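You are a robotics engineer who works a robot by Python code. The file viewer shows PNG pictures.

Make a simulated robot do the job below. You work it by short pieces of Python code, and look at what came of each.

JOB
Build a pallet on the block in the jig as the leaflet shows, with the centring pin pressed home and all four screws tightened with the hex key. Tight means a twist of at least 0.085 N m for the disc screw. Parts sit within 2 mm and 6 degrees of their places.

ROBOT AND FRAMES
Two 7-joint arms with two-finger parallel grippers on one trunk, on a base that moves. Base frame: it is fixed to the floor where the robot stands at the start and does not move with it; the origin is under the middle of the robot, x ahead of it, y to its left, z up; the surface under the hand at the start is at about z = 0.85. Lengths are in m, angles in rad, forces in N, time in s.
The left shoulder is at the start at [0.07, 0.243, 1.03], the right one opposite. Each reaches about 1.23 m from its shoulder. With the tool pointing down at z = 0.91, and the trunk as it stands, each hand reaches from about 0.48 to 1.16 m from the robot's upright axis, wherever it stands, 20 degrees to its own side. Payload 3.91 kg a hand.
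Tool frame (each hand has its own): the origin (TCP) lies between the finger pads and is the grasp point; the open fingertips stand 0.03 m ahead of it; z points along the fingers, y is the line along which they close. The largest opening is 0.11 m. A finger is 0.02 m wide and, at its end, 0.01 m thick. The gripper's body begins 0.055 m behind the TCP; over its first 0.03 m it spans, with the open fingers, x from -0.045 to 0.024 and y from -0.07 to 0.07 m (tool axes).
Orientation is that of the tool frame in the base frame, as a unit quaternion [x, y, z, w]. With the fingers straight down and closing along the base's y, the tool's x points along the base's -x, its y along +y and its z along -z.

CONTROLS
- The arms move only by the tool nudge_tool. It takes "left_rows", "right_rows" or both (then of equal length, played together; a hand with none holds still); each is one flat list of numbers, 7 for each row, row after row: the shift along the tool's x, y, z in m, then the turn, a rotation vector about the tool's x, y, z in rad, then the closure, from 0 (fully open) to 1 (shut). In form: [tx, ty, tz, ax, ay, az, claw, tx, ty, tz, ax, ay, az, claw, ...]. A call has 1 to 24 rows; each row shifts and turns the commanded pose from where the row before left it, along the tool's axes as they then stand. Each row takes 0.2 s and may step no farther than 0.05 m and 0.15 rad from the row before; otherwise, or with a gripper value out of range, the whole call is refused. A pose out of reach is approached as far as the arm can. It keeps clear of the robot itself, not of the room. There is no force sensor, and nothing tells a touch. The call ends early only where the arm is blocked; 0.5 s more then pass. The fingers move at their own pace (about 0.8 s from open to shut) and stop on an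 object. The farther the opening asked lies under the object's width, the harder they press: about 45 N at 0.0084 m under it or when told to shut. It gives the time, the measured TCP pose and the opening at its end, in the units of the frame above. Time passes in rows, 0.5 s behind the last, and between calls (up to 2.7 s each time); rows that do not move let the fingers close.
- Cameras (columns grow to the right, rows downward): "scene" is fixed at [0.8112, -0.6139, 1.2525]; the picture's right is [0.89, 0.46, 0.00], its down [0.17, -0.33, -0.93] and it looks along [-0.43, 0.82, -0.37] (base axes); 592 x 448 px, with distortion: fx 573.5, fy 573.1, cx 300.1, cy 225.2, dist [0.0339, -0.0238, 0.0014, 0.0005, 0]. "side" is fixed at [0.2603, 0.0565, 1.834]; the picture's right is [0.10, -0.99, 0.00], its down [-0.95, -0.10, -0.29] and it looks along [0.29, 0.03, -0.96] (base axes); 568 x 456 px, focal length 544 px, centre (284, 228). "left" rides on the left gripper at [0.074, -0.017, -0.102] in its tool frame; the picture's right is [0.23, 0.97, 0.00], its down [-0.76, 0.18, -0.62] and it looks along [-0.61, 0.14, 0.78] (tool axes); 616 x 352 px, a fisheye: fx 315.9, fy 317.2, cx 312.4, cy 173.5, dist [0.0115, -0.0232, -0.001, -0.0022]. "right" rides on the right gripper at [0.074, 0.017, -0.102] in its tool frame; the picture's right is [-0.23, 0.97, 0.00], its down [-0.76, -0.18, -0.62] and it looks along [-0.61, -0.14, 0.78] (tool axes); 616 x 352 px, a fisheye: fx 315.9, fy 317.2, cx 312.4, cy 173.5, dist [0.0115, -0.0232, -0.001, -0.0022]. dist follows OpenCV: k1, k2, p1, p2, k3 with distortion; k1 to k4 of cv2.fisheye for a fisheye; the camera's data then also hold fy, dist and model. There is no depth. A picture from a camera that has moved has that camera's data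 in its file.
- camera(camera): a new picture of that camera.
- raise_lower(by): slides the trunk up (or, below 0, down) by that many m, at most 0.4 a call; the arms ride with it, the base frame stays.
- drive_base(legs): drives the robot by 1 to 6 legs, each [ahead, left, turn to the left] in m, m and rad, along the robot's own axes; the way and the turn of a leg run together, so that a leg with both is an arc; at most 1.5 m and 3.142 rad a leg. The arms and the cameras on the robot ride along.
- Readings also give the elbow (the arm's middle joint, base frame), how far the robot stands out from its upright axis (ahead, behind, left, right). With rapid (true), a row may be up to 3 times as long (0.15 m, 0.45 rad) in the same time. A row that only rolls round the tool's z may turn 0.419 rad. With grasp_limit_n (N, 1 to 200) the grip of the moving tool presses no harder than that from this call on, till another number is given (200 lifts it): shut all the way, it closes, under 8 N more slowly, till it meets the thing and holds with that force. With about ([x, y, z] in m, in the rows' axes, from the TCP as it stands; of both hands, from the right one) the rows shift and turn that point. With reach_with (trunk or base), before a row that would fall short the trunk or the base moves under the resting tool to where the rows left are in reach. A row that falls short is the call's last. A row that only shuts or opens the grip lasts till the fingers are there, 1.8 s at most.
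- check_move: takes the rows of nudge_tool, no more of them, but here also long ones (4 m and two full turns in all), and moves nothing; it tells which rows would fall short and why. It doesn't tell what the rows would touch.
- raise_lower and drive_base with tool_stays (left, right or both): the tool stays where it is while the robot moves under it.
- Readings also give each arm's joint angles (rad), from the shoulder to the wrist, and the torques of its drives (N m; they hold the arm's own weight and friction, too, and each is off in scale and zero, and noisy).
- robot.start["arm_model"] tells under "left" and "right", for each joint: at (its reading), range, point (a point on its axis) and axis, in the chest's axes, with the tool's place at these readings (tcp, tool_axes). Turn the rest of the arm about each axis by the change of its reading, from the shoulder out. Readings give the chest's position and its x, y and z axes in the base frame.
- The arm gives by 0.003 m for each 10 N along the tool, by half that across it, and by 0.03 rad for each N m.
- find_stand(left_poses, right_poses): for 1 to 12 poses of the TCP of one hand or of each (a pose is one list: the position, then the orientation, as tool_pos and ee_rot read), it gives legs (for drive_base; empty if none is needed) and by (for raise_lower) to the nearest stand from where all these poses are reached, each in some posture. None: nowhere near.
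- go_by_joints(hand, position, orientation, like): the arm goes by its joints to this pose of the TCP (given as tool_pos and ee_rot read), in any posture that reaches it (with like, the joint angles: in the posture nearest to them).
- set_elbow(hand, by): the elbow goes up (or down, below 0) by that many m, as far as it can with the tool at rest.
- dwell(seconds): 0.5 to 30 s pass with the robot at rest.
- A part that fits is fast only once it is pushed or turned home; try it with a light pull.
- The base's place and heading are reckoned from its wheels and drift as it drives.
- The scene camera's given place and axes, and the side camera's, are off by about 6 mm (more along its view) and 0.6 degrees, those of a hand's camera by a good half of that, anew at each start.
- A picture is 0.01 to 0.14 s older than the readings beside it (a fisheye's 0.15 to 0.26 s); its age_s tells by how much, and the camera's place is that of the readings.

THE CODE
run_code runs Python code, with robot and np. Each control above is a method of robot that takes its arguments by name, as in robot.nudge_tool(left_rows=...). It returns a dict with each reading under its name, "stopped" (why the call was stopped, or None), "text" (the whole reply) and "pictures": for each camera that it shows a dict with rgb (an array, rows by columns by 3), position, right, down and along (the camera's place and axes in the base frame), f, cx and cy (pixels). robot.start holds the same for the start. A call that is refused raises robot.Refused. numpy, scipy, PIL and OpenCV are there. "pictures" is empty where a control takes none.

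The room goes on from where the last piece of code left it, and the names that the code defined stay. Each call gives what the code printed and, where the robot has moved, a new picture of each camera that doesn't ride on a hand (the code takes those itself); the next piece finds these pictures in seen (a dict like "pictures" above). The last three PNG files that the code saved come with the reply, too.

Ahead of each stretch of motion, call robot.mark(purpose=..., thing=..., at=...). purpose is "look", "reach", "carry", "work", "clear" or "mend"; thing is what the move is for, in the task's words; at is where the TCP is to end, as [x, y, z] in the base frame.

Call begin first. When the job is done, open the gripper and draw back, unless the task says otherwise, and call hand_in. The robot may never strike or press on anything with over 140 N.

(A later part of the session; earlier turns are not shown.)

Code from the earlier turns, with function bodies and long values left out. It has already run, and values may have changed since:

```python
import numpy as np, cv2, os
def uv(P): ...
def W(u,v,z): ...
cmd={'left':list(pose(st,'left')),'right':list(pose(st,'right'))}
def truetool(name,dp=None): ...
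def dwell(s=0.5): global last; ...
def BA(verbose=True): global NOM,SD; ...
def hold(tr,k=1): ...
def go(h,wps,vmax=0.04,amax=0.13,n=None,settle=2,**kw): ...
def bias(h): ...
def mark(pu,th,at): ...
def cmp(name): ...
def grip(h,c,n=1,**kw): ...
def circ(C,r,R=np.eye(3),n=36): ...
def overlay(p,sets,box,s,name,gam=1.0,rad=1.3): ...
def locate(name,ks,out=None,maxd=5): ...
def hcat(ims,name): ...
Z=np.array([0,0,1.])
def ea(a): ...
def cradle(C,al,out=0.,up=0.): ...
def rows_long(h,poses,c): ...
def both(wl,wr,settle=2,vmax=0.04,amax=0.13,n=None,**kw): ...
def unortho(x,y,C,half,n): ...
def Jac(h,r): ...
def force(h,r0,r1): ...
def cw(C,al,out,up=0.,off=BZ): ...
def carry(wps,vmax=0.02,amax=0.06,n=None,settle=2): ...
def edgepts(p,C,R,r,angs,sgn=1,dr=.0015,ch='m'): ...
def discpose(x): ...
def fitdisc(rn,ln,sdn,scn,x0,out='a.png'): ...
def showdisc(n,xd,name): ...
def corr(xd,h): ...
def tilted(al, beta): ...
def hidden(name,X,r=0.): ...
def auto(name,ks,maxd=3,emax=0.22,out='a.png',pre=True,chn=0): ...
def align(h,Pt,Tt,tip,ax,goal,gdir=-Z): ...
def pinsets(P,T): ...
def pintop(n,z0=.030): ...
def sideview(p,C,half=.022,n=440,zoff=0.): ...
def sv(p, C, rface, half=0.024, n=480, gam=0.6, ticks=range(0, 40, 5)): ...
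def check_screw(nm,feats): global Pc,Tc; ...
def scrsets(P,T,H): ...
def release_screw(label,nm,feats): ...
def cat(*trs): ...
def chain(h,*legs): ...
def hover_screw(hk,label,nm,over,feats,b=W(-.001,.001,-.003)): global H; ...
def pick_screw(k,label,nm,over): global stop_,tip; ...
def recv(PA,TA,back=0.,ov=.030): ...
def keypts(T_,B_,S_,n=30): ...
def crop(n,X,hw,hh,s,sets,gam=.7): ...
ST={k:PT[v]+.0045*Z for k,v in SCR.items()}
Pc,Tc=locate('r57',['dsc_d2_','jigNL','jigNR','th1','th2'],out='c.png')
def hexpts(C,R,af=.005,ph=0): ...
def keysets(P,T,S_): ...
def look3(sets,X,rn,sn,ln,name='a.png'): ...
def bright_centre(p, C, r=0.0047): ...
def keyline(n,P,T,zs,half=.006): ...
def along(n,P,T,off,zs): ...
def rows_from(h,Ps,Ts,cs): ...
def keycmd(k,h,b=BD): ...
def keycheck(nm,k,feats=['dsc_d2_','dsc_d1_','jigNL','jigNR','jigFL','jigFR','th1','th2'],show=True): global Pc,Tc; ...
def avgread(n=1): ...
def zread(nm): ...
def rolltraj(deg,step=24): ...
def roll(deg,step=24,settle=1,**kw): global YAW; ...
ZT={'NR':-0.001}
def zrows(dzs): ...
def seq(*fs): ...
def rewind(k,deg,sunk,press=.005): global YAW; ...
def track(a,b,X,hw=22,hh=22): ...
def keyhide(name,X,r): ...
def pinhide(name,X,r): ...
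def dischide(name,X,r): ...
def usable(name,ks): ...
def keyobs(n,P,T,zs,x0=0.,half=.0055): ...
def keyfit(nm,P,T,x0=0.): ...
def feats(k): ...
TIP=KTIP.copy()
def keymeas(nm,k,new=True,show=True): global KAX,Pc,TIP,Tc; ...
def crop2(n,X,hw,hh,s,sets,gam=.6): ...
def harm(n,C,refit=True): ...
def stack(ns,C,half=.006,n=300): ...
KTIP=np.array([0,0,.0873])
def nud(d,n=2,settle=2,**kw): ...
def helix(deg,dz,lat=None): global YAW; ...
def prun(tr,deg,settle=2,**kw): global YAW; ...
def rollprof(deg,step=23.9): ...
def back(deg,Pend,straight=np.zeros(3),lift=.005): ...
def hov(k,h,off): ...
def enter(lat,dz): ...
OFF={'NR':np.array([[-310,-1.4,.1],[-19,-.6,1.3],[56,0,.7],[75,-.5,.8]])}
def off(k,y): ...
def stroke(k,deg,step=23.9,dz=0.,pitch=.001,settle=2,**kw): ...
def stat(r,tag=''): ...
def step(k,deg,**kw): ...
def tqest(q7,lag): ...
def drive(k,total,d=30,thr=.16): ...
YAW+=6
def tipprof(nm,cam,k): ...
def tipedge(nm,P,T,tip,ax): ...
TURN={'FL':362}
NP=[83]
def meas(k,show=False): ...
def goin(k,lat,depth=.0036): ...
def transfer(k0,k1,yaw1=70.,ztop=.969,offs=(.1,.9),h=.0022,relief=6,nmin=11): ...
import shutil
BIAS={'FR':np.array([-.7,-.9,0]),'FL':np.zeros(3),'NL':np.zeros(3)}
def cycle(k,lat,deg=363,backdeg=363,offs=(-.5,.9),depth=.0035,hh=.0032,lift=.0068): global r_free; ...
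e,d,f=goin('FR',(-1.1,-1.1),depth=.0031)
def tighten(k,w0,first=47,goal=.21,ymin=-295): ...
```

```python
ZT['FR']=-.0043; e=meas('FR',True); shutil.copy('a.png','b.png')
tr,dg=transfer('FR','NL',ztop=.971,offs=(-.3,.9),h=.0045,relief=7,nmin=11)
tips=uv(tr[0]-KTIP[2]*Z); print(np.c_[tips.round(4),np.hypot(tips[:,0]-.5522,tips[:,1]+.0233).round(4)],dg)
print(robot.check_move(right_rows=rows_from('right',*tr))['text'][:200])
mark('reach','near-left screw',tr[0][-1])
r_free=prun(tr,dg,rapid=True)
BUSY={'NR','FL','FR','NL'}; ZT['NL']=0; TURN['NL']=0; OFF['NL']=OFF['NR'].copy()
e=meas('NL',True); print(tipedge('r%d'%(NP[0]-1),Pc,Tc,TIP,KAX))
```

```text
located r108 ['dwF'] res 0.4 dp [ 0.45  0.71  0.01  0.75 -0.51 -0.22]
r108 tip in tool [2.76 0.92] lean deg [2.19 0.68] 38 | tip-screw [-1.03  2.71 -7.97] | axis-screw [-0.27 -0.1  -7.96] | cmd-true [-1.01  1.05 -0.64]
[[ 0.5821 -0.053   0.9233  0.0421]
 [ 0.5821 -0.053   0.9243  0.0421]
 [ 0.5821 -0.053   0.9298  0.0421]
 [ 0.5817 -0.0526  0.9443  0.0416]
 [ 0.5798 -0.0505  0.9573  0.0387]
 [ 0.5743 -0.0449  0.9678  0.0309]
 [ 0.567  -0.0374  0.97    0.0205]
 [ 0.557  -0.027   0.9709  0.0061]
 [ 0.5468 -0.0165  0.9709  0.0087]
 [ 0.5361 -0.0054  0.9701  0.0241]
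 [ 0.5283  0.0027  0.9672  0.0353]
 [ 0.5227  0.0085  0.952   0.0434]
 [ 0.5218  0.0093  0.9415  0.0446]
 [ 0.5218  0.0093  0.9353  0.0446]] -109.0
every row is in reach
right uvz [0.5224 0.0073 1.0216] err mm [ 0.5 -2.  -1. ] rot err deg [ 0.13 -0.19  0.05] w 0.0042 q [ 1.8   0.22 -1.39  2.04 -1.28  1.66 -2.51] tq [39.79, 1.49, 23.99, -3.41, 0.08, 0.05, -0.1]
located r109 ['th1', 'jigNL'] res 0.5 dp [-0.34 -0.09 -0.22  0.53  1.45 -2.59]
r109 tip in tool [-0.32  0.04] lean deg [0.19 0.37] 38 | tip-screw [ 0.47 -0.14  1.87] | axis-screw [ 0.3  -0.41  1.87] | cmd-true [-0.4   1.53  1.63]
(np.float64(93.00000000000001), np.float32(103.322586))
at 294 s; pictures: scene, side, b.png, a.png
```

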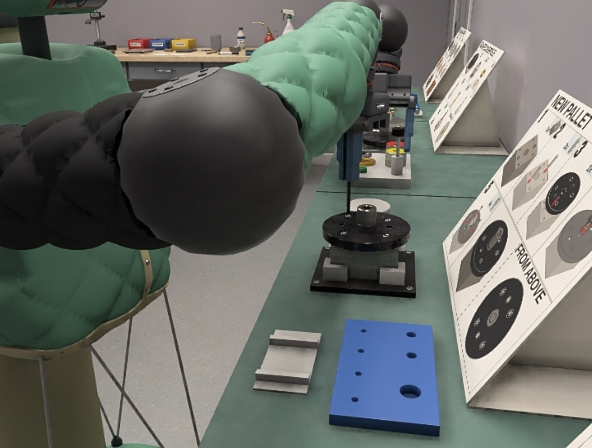

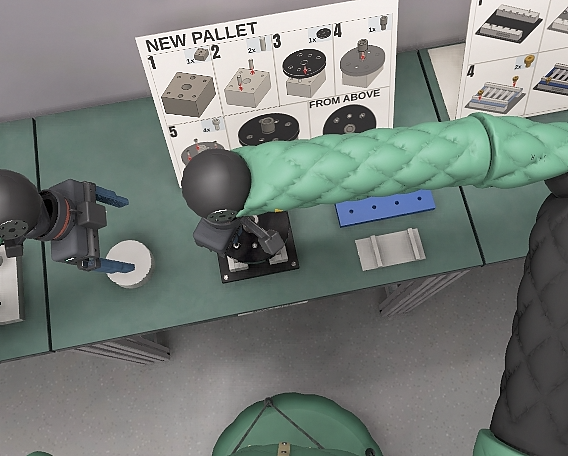

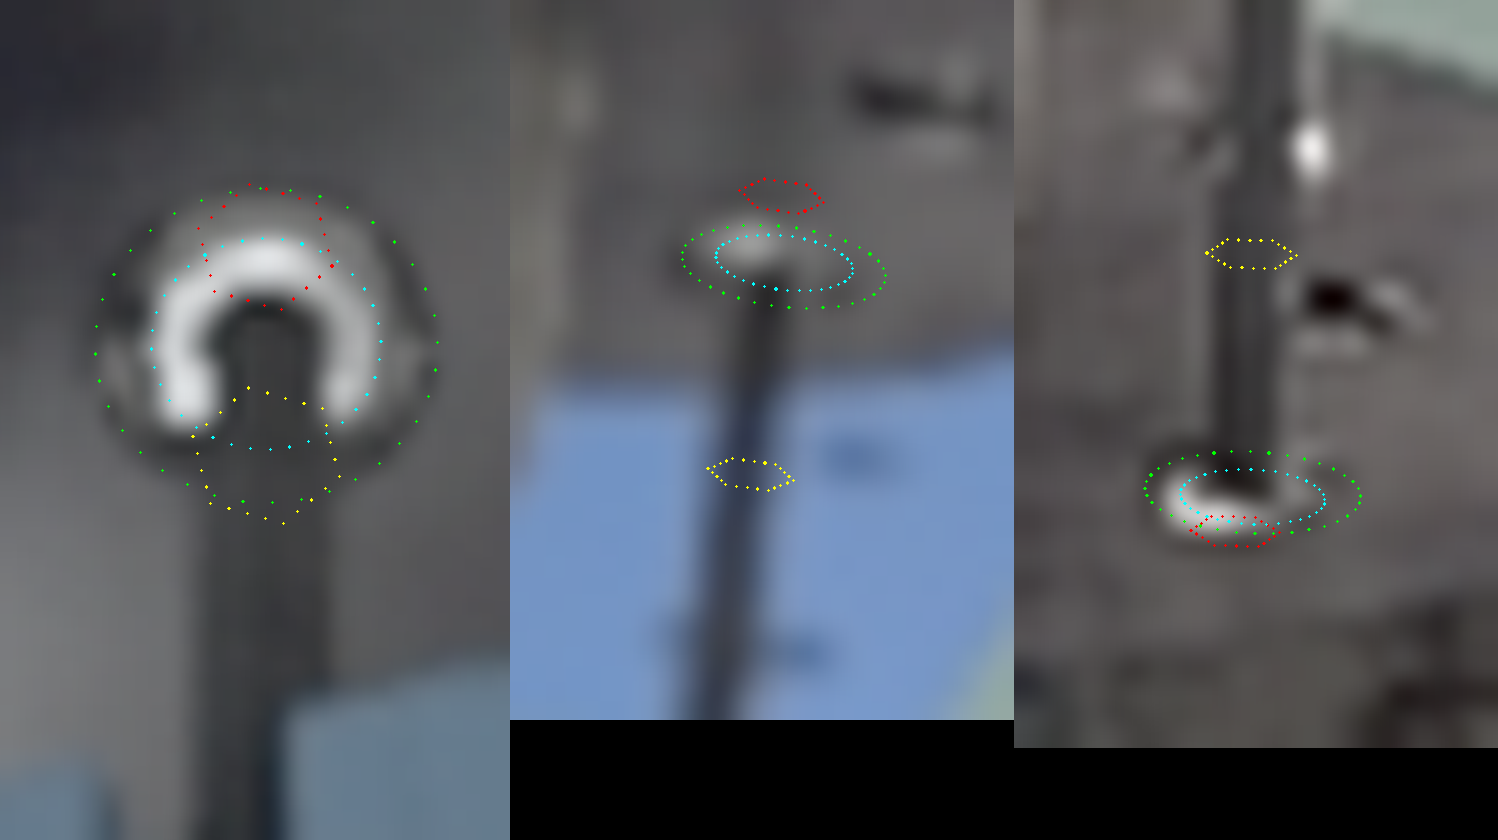

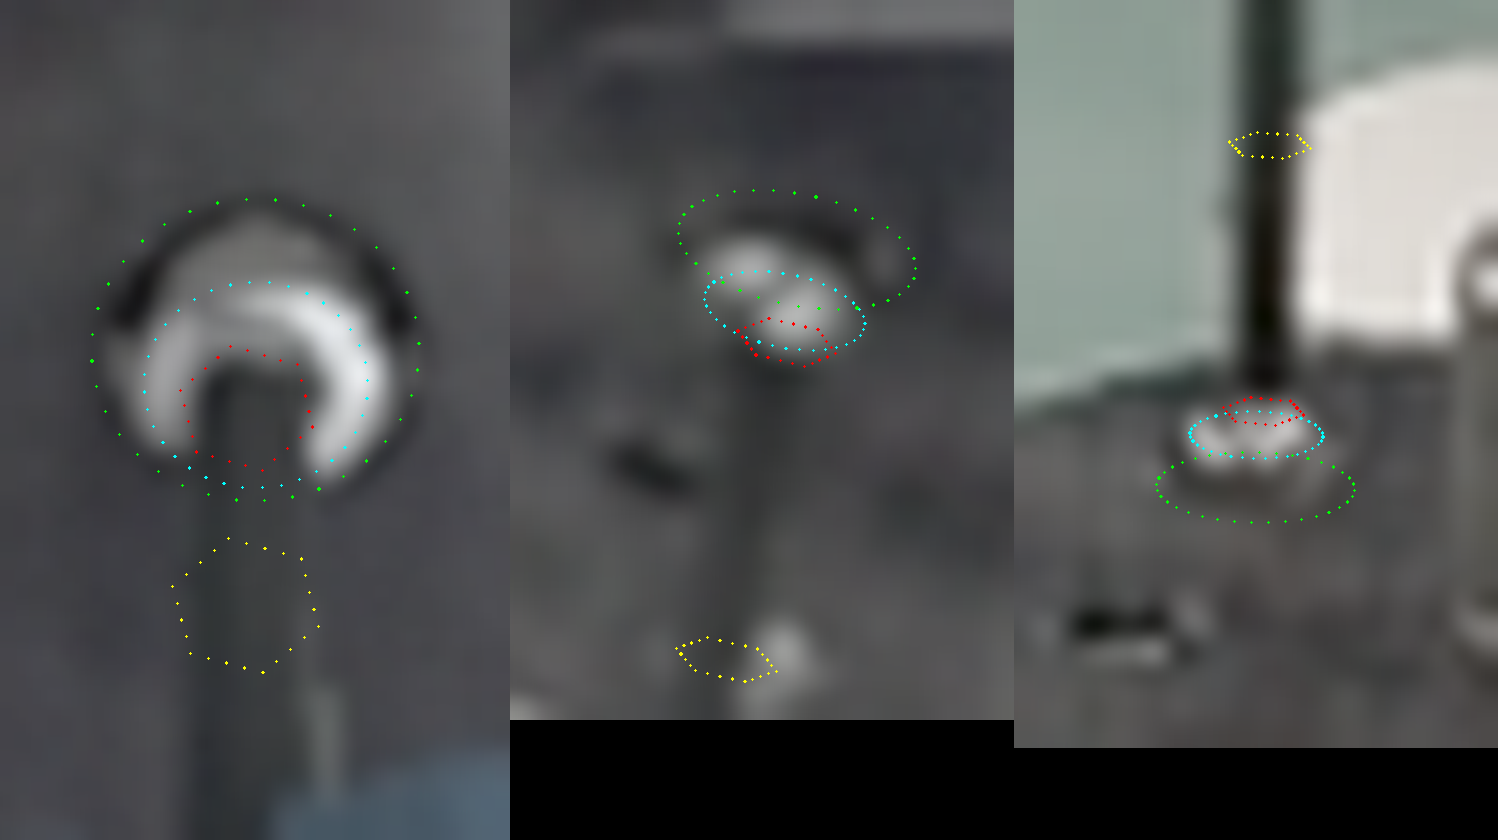

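```python
ims=[]
for nm in ['r67','r93','r108']:
    P,T=truetool(nm)
    sets=[np.array([P+T@np.array([-x,0,-.004]) for x in np.arange(.012,.034,.002)]),np.array([P+T@np.array([x,y,.03]) for x in(-.01,0,.01) for y in(-.012,-.0025,.0025,.012)])]
    ims.append(crop2(nm+'s',P+T@np.array([-.008,0,.012]),22,26,12,sets))
hcat(ims,'a.png')
print('   ',np.arange(78,96))
for nm in ['r65','r79','r94','r109']:
    for cam in ['l','s']: print(nm,cam or 'r',tipprof(nm,cam,None))
```

```text
[78 79 80 81 82 83 84 85 86 87 88 89 90 91 92 93 94 95]
r65 l [ 18  17  15  12   9  11  13  13  15  31  65 113 132 131 113  78  47  30]
r65 s [ 18  17  16  15  14  13  13  12   9  12  29  44  65 128 117  45  39  38]
r79 l [ 19  19  18  17  17  16  15  14  15  40  80 104 100  89  86  72  44  28]
r79 s [12 11 11 10 10  9  7  6  6 14 33 43 51 76 72 32 20 17]
r94 l [19 18 18 18 18 20 18 16 15 18 29 49 72 92 76 56 38 32]
r94 s [16 17 17 15 14 13 12 11  9 14 29 67 64 46 35 31 31 34]
r109 l [ 16  16  15  14  14  13  12  11  21  53 102 130 110  85  60  34  14   9]
r109 s [  2   2   1   2   3   4   4   4  25  54  92 114 112  80  37  27  23  27]
at 294 s; pictures: a.png
```

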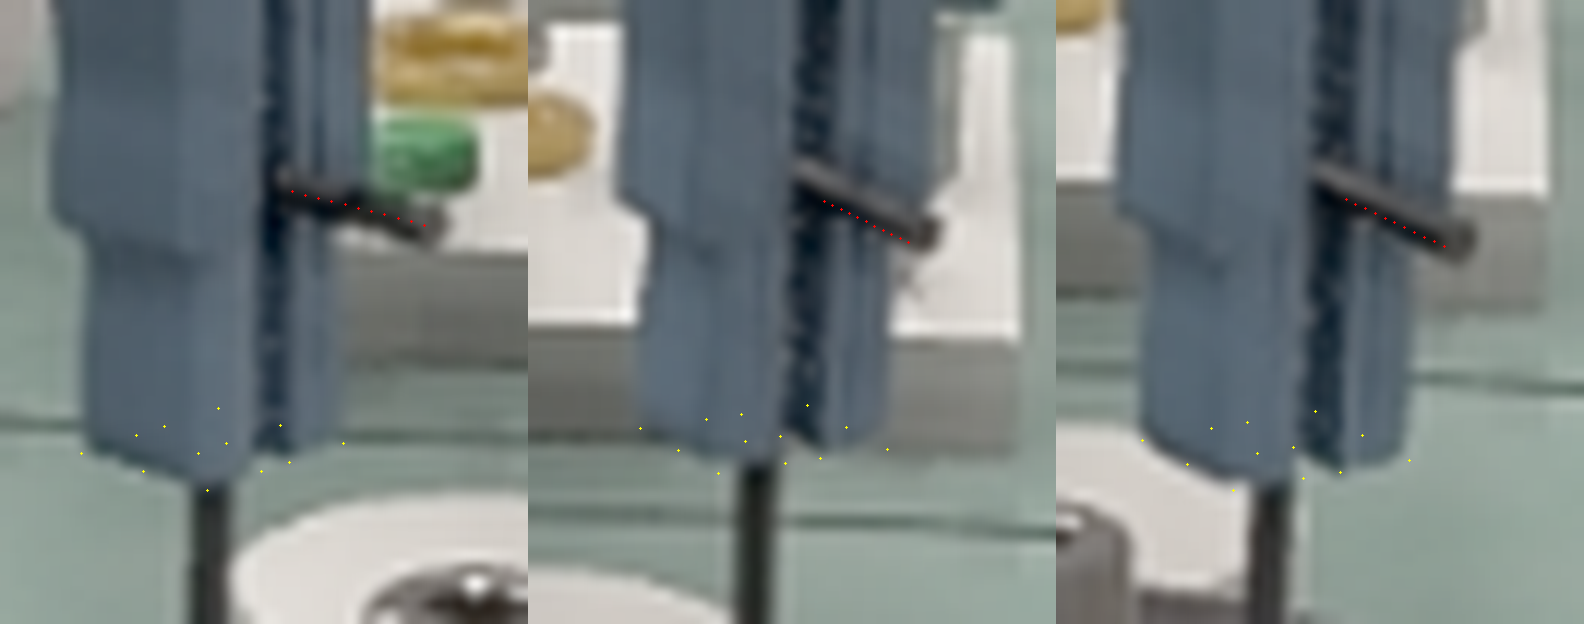

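```python
mark('work','near-left screw',hov('NL',-.003,(-.8,.8)))
e,d,f=goin('NL',(-.6,-.1),depth=.0028)
keymeas('r%d'%(NP[0]-1),'NL',new=False)
```

```text
right uvz [0.522  0.0073 1.0182] err mm [ 0.8 -1.9  3.1] rot err deg [0.35 0.1  0.3 ] w 0.0042 q [ 1.8   0.22 -1.4   2.04 -1.28  1.66 -2.52] tq [33.55, 0.37, 13.64, -2.24, -0.23, 0.43, -0.12]
located r110 ['dwN', 'th1', 'jigNL'] res 1.3 dp [-0.32  0.75 -0.33 -0.42 -0.57 -1.39]
r110 tip in tool [-0.69  0.09] lean deg [-0.96  0.  ] 38 | tip-screw [ 0.43  0.8  -1.43] | axis-screw [ 0.08  0.2  -1.43] | cmd-true [-0.97  1.06 -2.57]
force [  3.3  -0.2 -18.6] depth 1.4
located r110 ['dwN', 'th1', 'jigNL'] res 1.3 dp [-0.32  0.75 -0.33 -0.42 -0.57 -1.39]
r110 tip in tool [-0.7  0.1] lean deg [-1.01  0.  ] 38 | tip-screw [ 0.43  0.81 -1.43] | axis-screw [ 0.08  0.2  -1.43] | cmd-true [-0.97  1.06 -2.57]
at 295 s; pictures: scene, side, a.png
```

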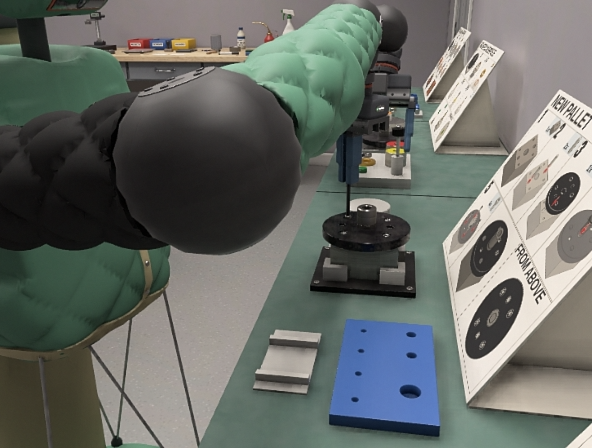

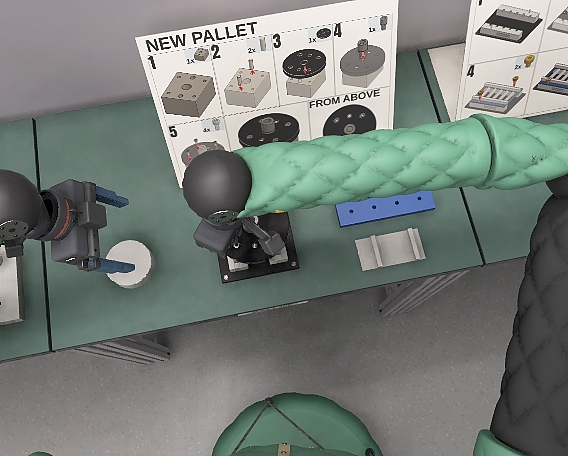

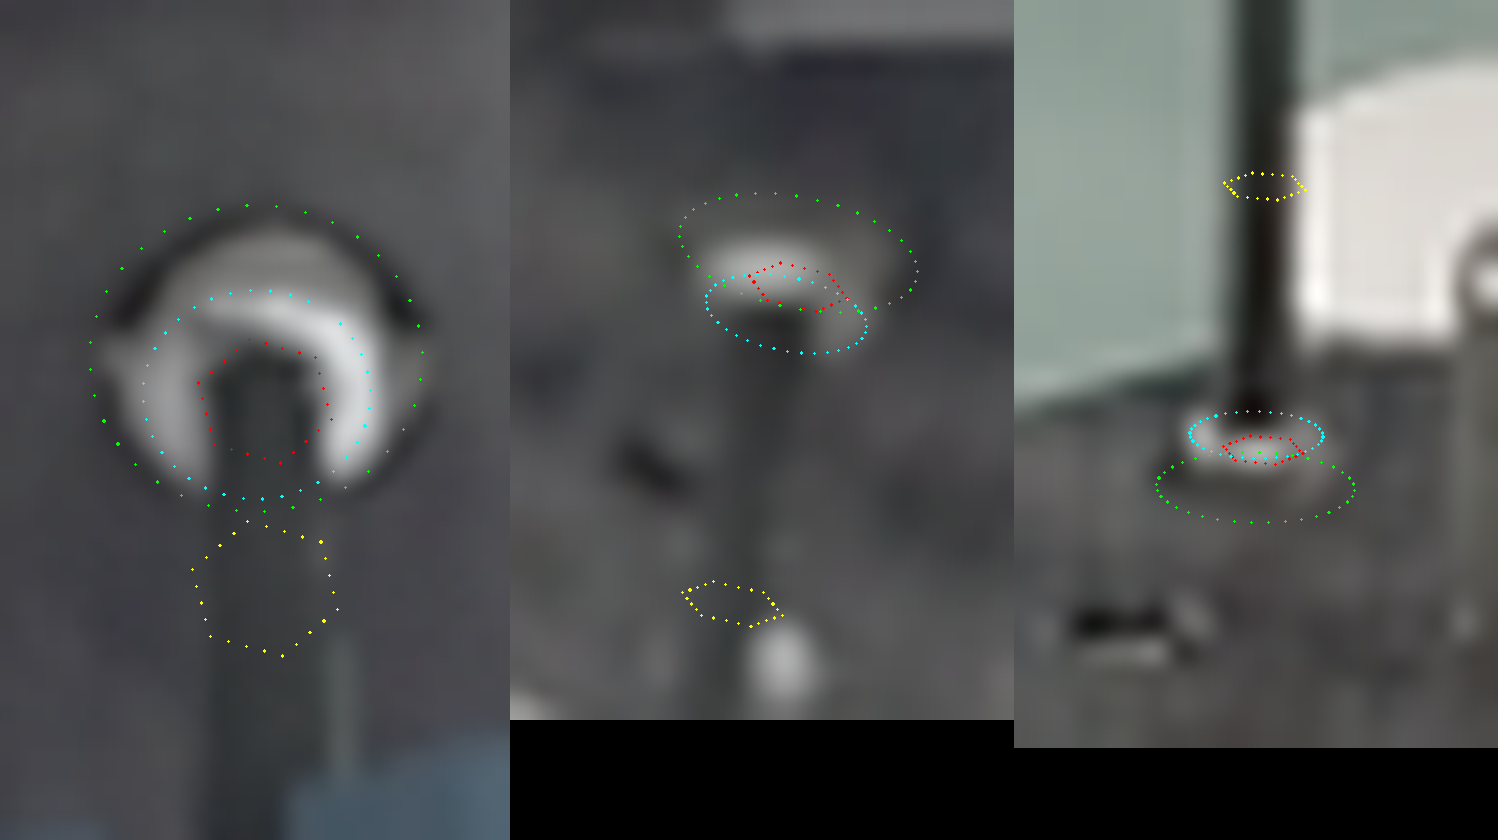

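```python
OFF['NL']=np.array([[-310,-1.4,.3],[-19,-.8,1.3],[56,-.7,.9],[75,-.8,.9]])
r=stroke('NL',362,dz=.0009); stat(r,'NL'); TURN['NL']=360; ZT['NL']=-.001
e=meas('NL',True)
```

```text
right uvz [0.5212 0.0079 1.0161] err mm [ 0.4 -0.9  1.1] rot err deg [ 0.89 -0.09  0.24] w 0.0042 q [ 2.77 -0.06 -2.28  2.05 -0.33  0.81  3.02] tq [20.23, 8.73, 1.99, -6.06, -0.44, 0.92, -0.05]
NL yaw -292 tq7 -0.05 w 0.0042 roll lag 0.24 zerr 1.1
located r111 ['dwN', 'th1', 'jigNL'] res 1.0 dp [ 1.2   0.39  0.6  -0.26 -0.57  0.71]
r111 tip in tool [ 0.85 -0.12] lean deg [ 0.1  -0.18] 29 | tip-screw [ 0.43 -0.16 -2.44] | axis-screw [ 0.88  0.57 -2.42] | cmd-true [-1.61  0.95 -1.67]
at 299 s; pictures: scene, side, a.png
```

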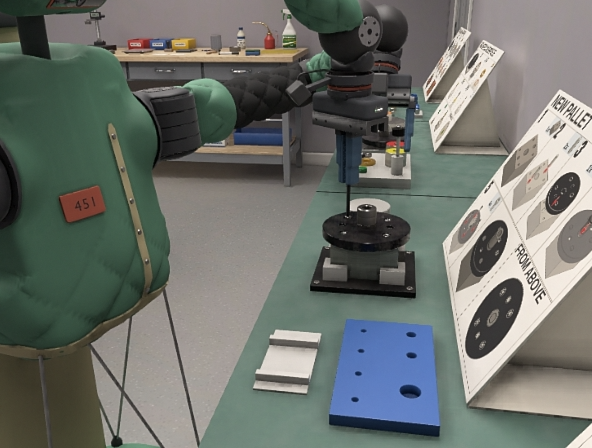

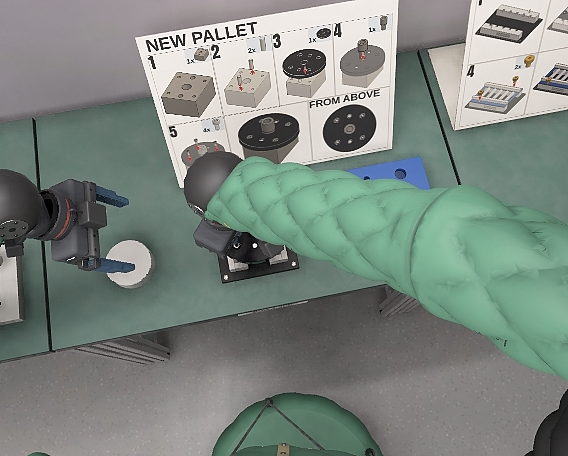

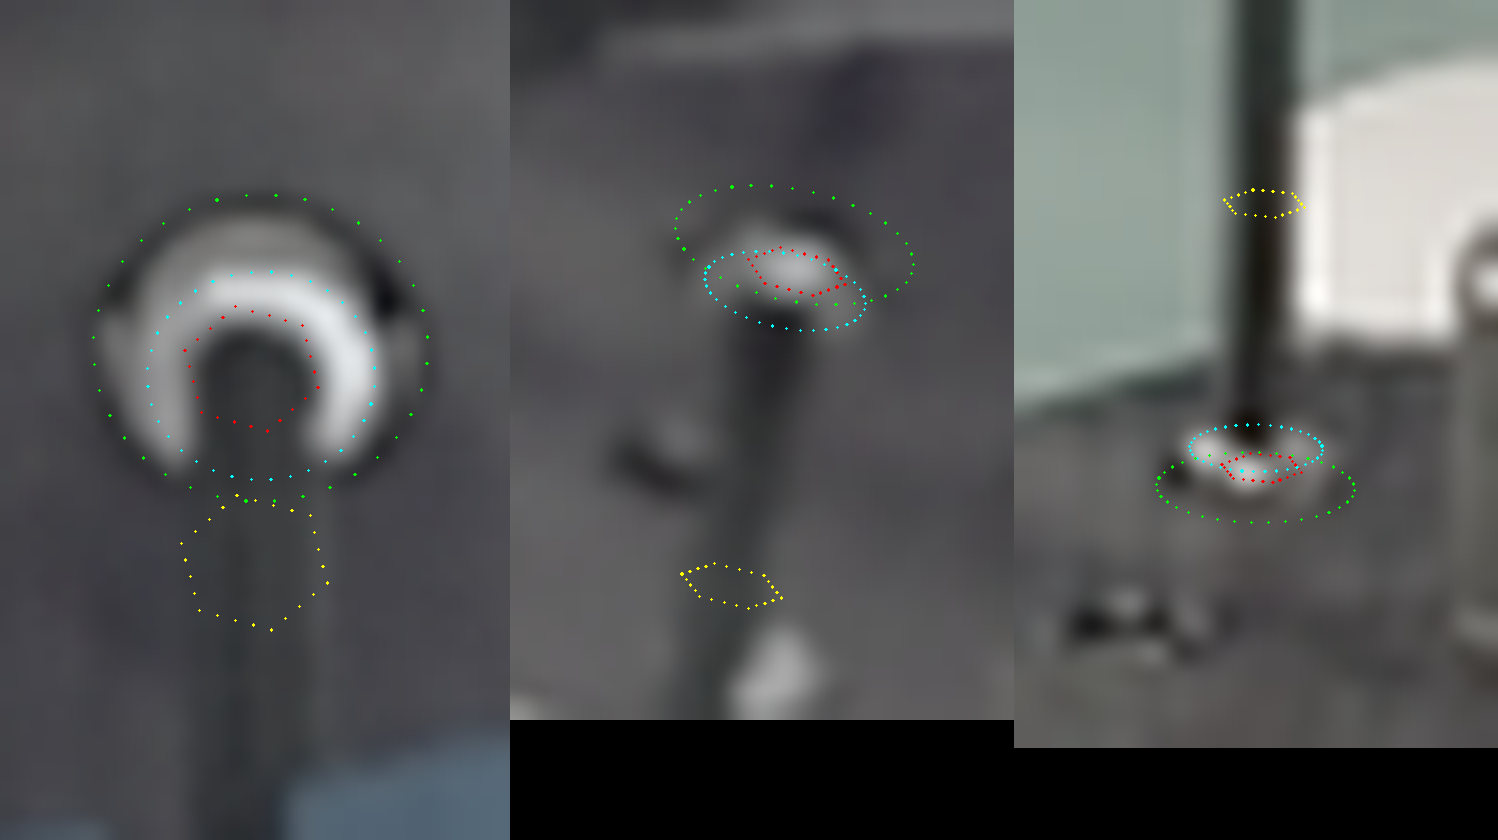

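```python
r_free=back(343,hov('NL',ZT['NL']+.0034,(-.6,.9)),W(-.0003,-.0004,0),.0058)
e=meas('NL',True)
```

```text
right uvz [0.5237 0.0071 1.0173] err mm [ 2.1 -2.2 -3.2] rot err deg [ 0.15 -0.05  0.08] w 0.0042 q [ 1.83  0.23 -1.43  2.04 -1.26  1.63 -2.19] tq [38.69, 1.6, 22.92, -3.63, -0.12, 0.19, -0.15]
located r112 ['dwN', 'th1', 'th2', 'thp', 'jigNL'] res 0.8 dp [-0.82 -0.2   0.18  0.72  1.99 -3.97]
r112 tip in tool [0.07 0.19] lean deg [-0.18  0.11] 29 | tip-screw [ 0.46 -0.76 -1.75] | axis-screw [ 0.62 -0.88 -1.75] | cmd-true [-1.13  2.14  3.15]
at 303 s; pictures: scene, side, a.png
```

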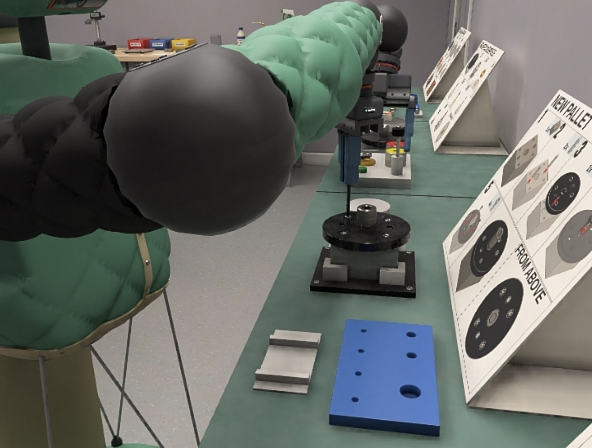

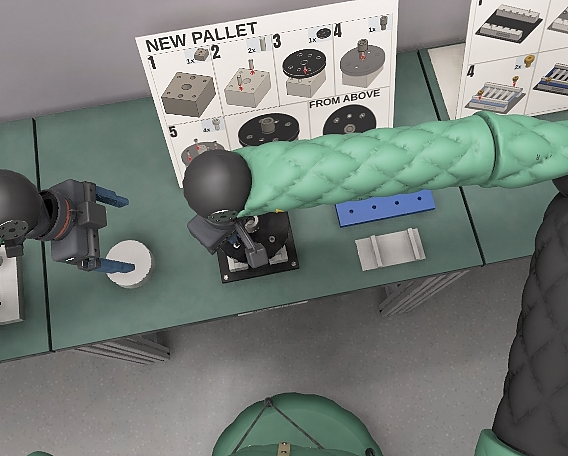

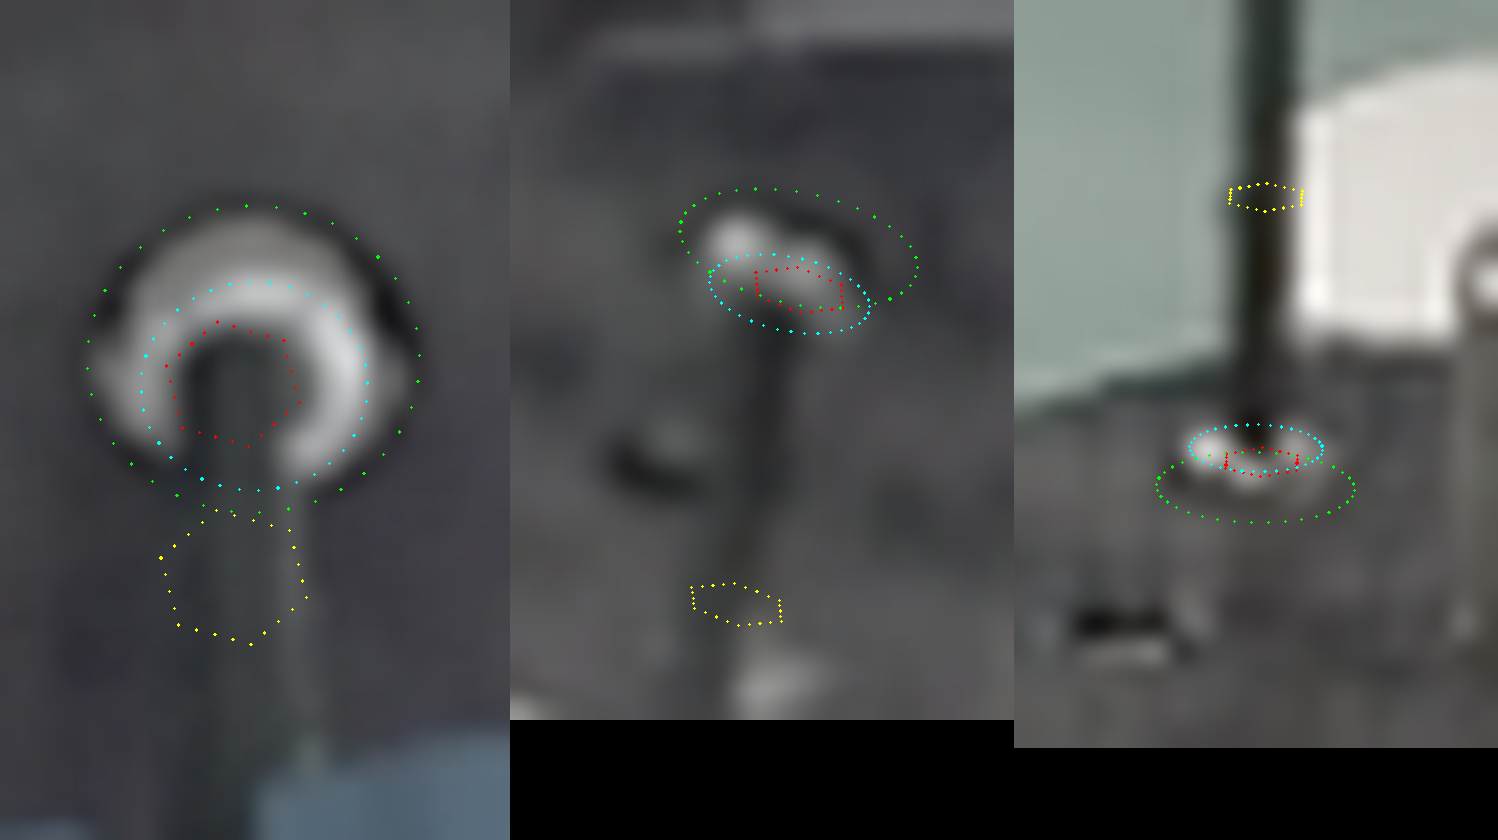

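```python
ZD=.003
def hov(k,h,off): return ST[k]+W(off[0]*1e-3,off[1]*1e-3,0)+(h+KTIP[2]-.001+ZD)*Z
def goin(k,lat,depth=.004):
    zt=ST[k][2]+ZT[k]-depth+KTIP[2]-.0012+ZD
    r=enter(W(lat[0]*1e-3,lat[1]*1e-3,0),zt-cmd['right'][0][2]); f=force('right',r_free,r)
    e=meas(k); d=ZT[k]*1e3-e[2]; print('force',f,'depth %.1f'%d); return e,d,f
e,d,f=goin('NL',(-.4,.7))
keymeas('r%d'%(NP[0]-1),'NL',new=False)
```

```text
right uvz [0.5228 0.0083 1.0163] err mm [ 1.6 -1.8  0.4] rot err deg [ 0.46 -0.16  0.54] w 0.0042 q [ 1.82  0.23 -1.43  2.04 -1.27  1.62 -2.2 ] tq [33.93, 1.2, 16.35, -2.11, 0.61, 0.41, -0.11]
located r113 ['dwN', 'th1', 'th2', 'thp', 'jigNL'] res 0.6 dp [-0.15  0.21  0.17  0.78  1.75 -1.87]
r113 tip in tool [ 0.58 -0.11] lean deg [ 0.21 -0.1 ] 30 | tip-screw [ 0.25 -0.3  -2.44] | axis-screw [ 0.67  0.12 -2.44] | cmd-true [-1.34  2.1  -0.76]
force [  0.8  -1.6 -12.5] depth 1.4
located r113 ['dwN', 'th1', 'th2', 'thp', 'jigNL'] res 0.6 dp [-0.15  0.21  0.17  0.78  1.75 -1.87]
r113 tip in tool [ 0.61 -0.1 ] lean deg [ 0.25 -0.09] 30 | tip-screw [ 0.22 -0.31 -2.44] | axis-screw [ 0.67  0.12 -2.44] | cmd-true [-1.34  2.1  -0.76]
at 304 s; pictures: scene, side, a.png
```

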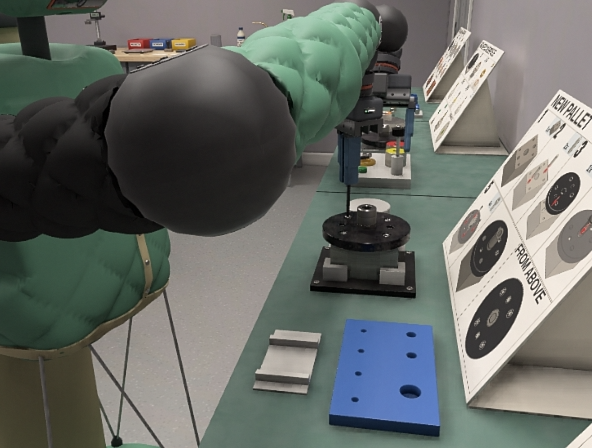

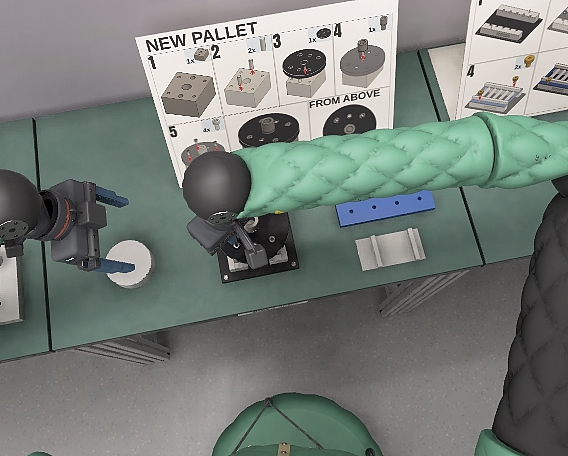

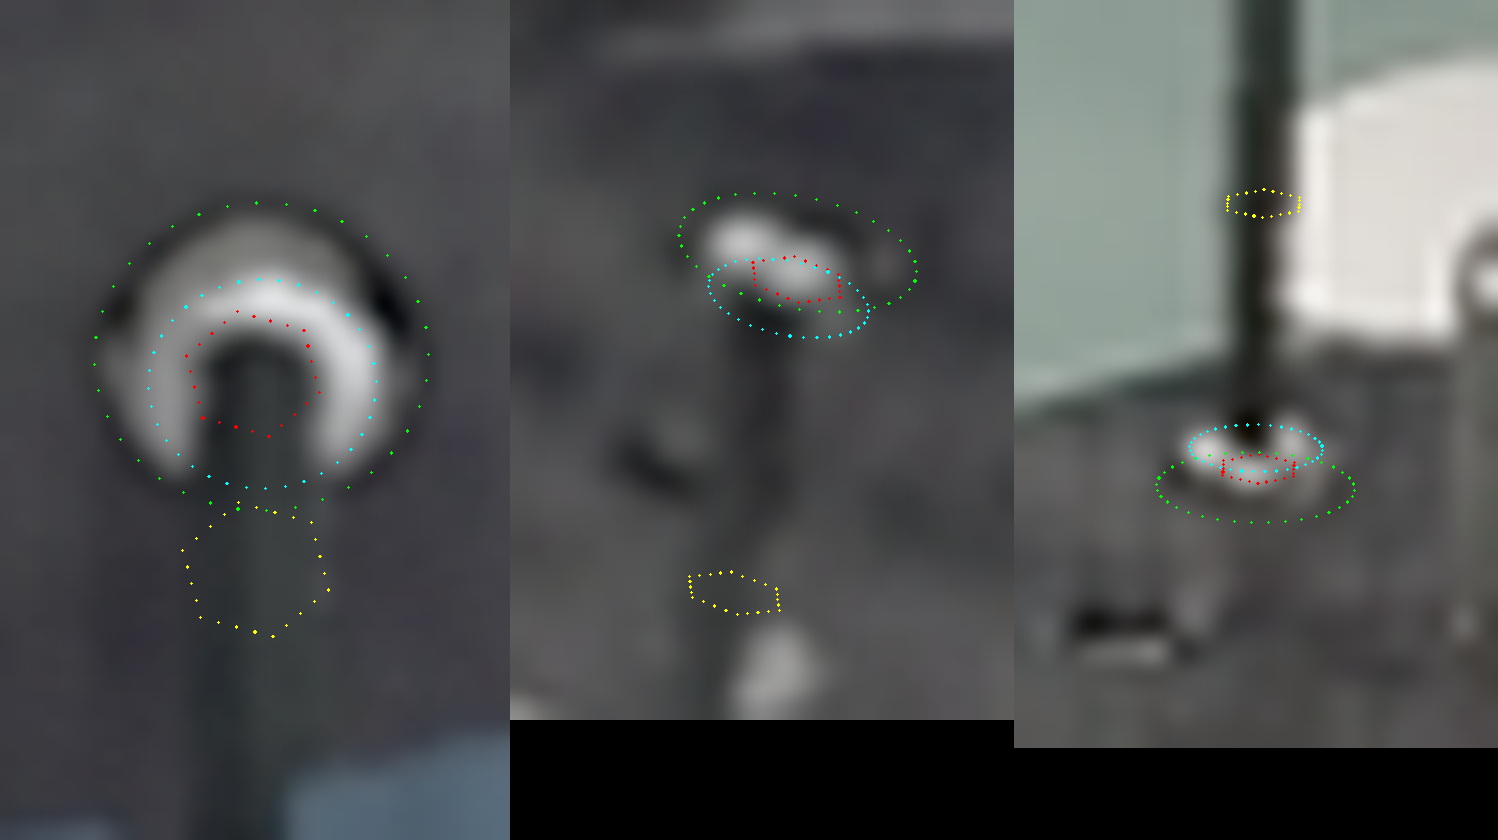

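```python
OFF['NL']=np.array([[-310,-2.0,.9],[-19,-1.4,1.9],[56,-1.3,1.6],[75,-1.3,1.6]])
r=stroke('NL',343,dz=.0003); stat(r,'NL'); TURN['NL']+=343; ZT['NL']=-TURN['NL']/360e3
e=meas('NL',True)
```

```text
right uvz [0.5209 0.0086 1.0139] err mm [ 0.7 -0.8 -1.4] rot err deg [ 0.7  -0.63  0.24] w 0.0042 q [ 2.77 -0.07 -2.28  2.05 -0.33  0.8   3.02] tq [20.36, 9.38, 2.19, -6.72, -0.21, 0.8, -0.14]
NL yaw -292 tq7 -0.14 w 0.0042 roll lag 0.24 zerr -1.4
located r114 ['dwN', 'th1', 'jigNL'] res 1.0 dp [ 0.5   0.1   0.06  1.31  2.4  -0.13]
r114 tip in tool [ 1.2  -0.14] lean deg [ 0.66 -0.08] 36 | tip-screw [ 0.22 -0.25 -3.74] | axis-screw [ 0.88  0.77 -3.72] | cmd-true [-1.82  1.05 -0.12]
at 308 s; pictures: scene, side, a.png
```

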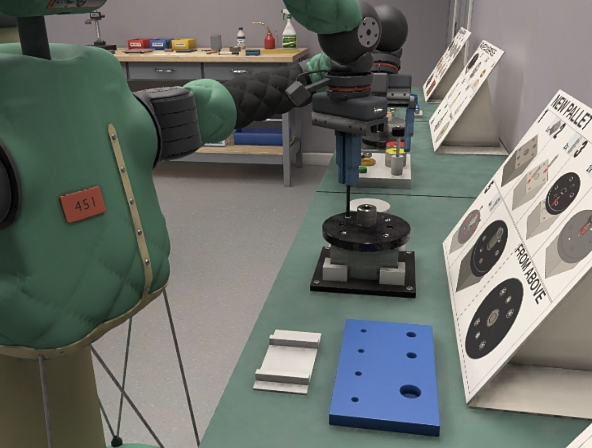

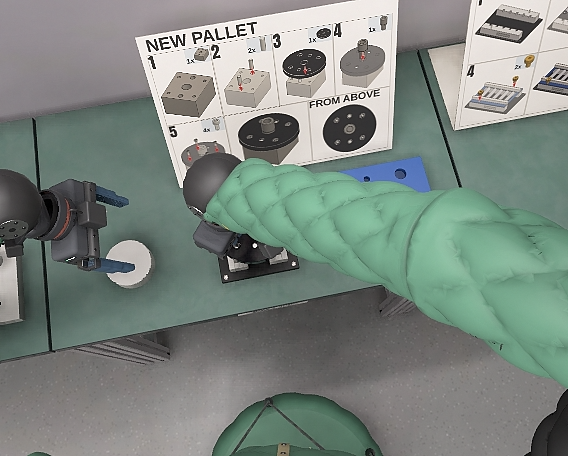

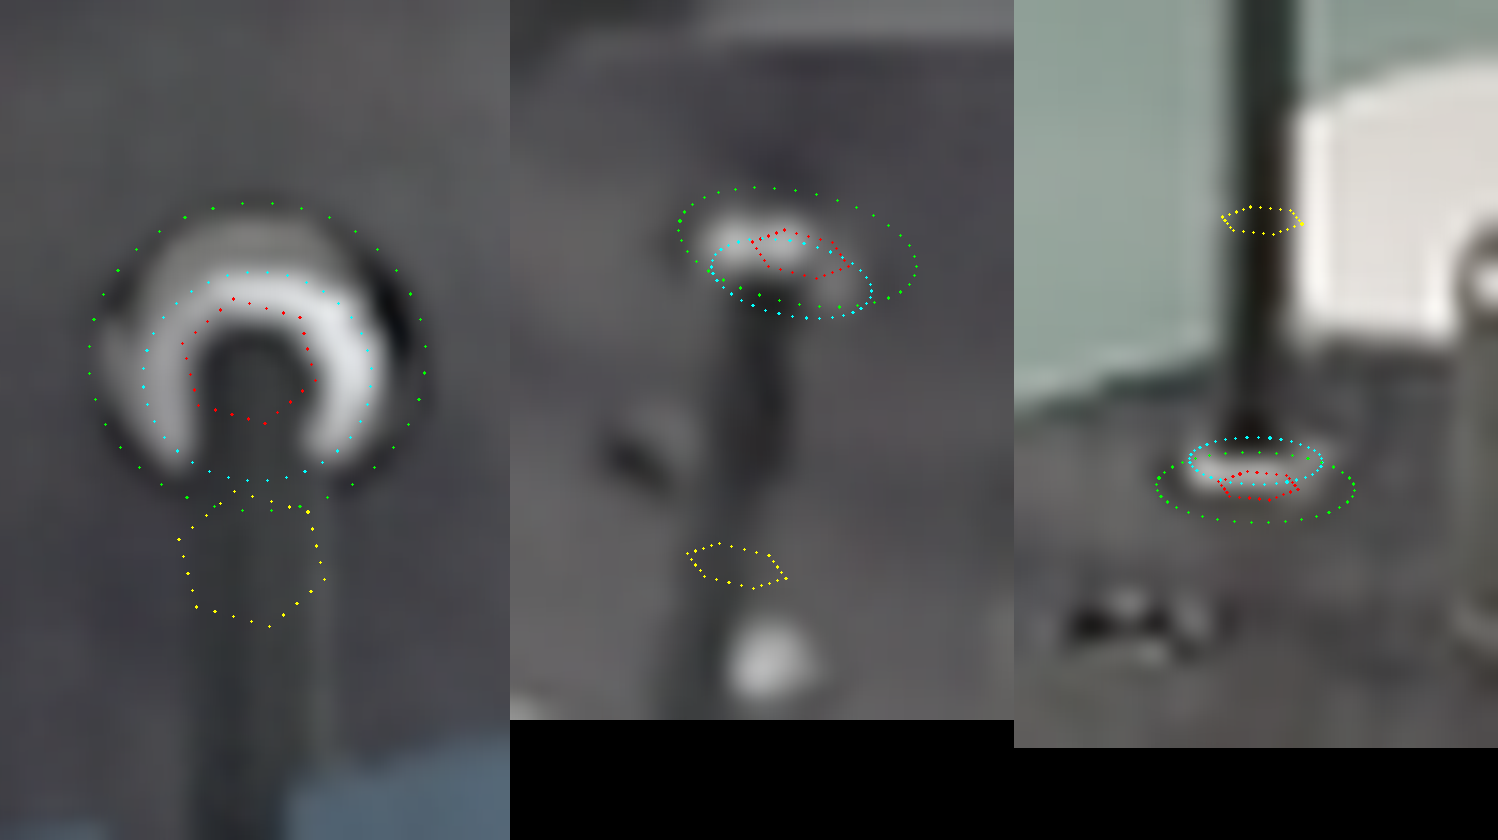

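```python
r_free=back(339,hov('NL',ZT['NL']+.0024,(-1.3,1.9)),W(-.0004,-.0005,0),.0062)
e=meas('NL',True)
```

```text
right uvz [0.5204 0.0074 1.0172] err mm [-0.4 -2.9 -4.4] rot err deg [-0.11 -0.05  0.29] w 0.0042 q [ 1.83  0.22 -1.44  2.04 -1.26  1.62 -2.13] tq [38.84, 1.52, 24.52, -4.15, 0.0, 0.07, -0.14]
located r115 ['dwN', 'th1', 'th2', 'jigNL'] res 0.6 dp [0.47 0.36 0.32 1.15 0.58 0.72]
r115 tip in tool [ 0.74 -0.03] lean deg [0.94 0.06] 30 | tip-screw [-1.25 -0.74 -1.35] | axis-screw [-0.62 -0.35 -1.35] | cmd-true [-0.76  2.28  3.8 ]
at 313 s; pictures: scene, side, a.png
```

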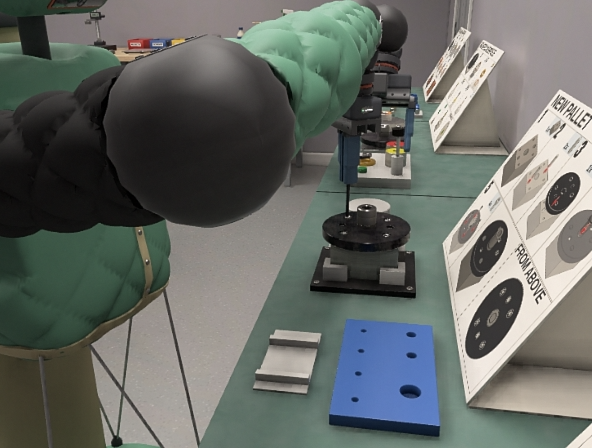

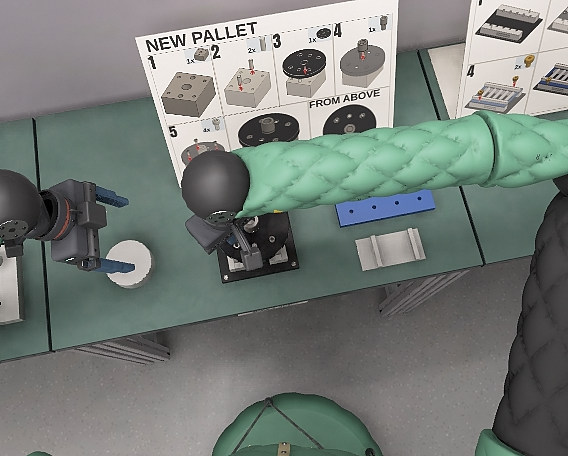

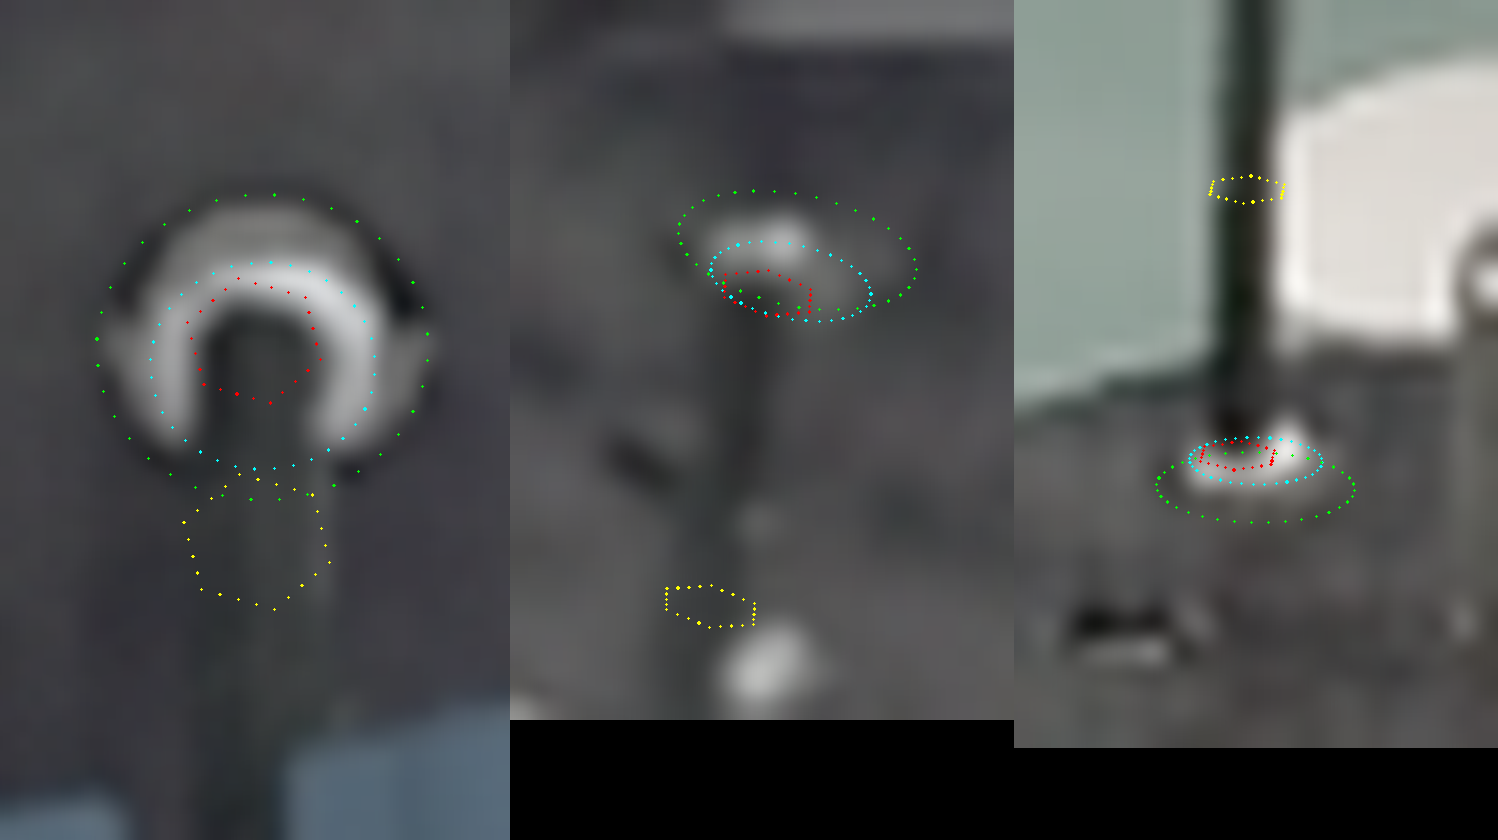

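```python
ZD=.0035
e,d,f=goin('NL',(1.1,.5))
keymeas('r%d'%(NP[0]-1),'NL',new=False)
```

```text
right uvz [0.5226 0.0091 1.0128] err mm [ 0.7 -1.7 -2.7] rot err deg [-0.24  0.27  0.29] w 0.0042 q [ 1.83  0.22 -1.44  2.04 -1.26  1.62 -2.13] tq [37.74, 1.32, 22.44, -3.94, -0.34, -0.15, -0.03]
located r116 ['dwN', 'th1', 'th2', 'thp', 'jigNL'] res 0.7 dp [ 0.14  0.08  1.11 -0.93 -2.42 -0.31]
r116 tip in tool [ 0.92 -0.08] lean deg [ 0.63 -0.04] 31 | tip-screw [-0.06 -0.05 -5.12] | axis-screw [ 0.7   0.48 -5.12] | cmd-true [-1.17  1.59  1.47]
force [ 0.7 -0.2 -3.6] depth 3.2
located r116 ['dwN', 'th1', 'th2', 'thp', 'jigNL'] res 0.7 dp [ 0.14  0.08  1.11 -0.93 -2.42 -0.31]
r116 tip in tool [ 0.94 -0.08] lean deg [ 0.66 -0.03] 31 | tip-screw [-0.08 -0.06 -5.12] | axis-screw [ 0.7   0.48 -5.12] | cmd-true [-1.17  1.59  1.47]
at 314 s; pictures: scene, side, a.png
```

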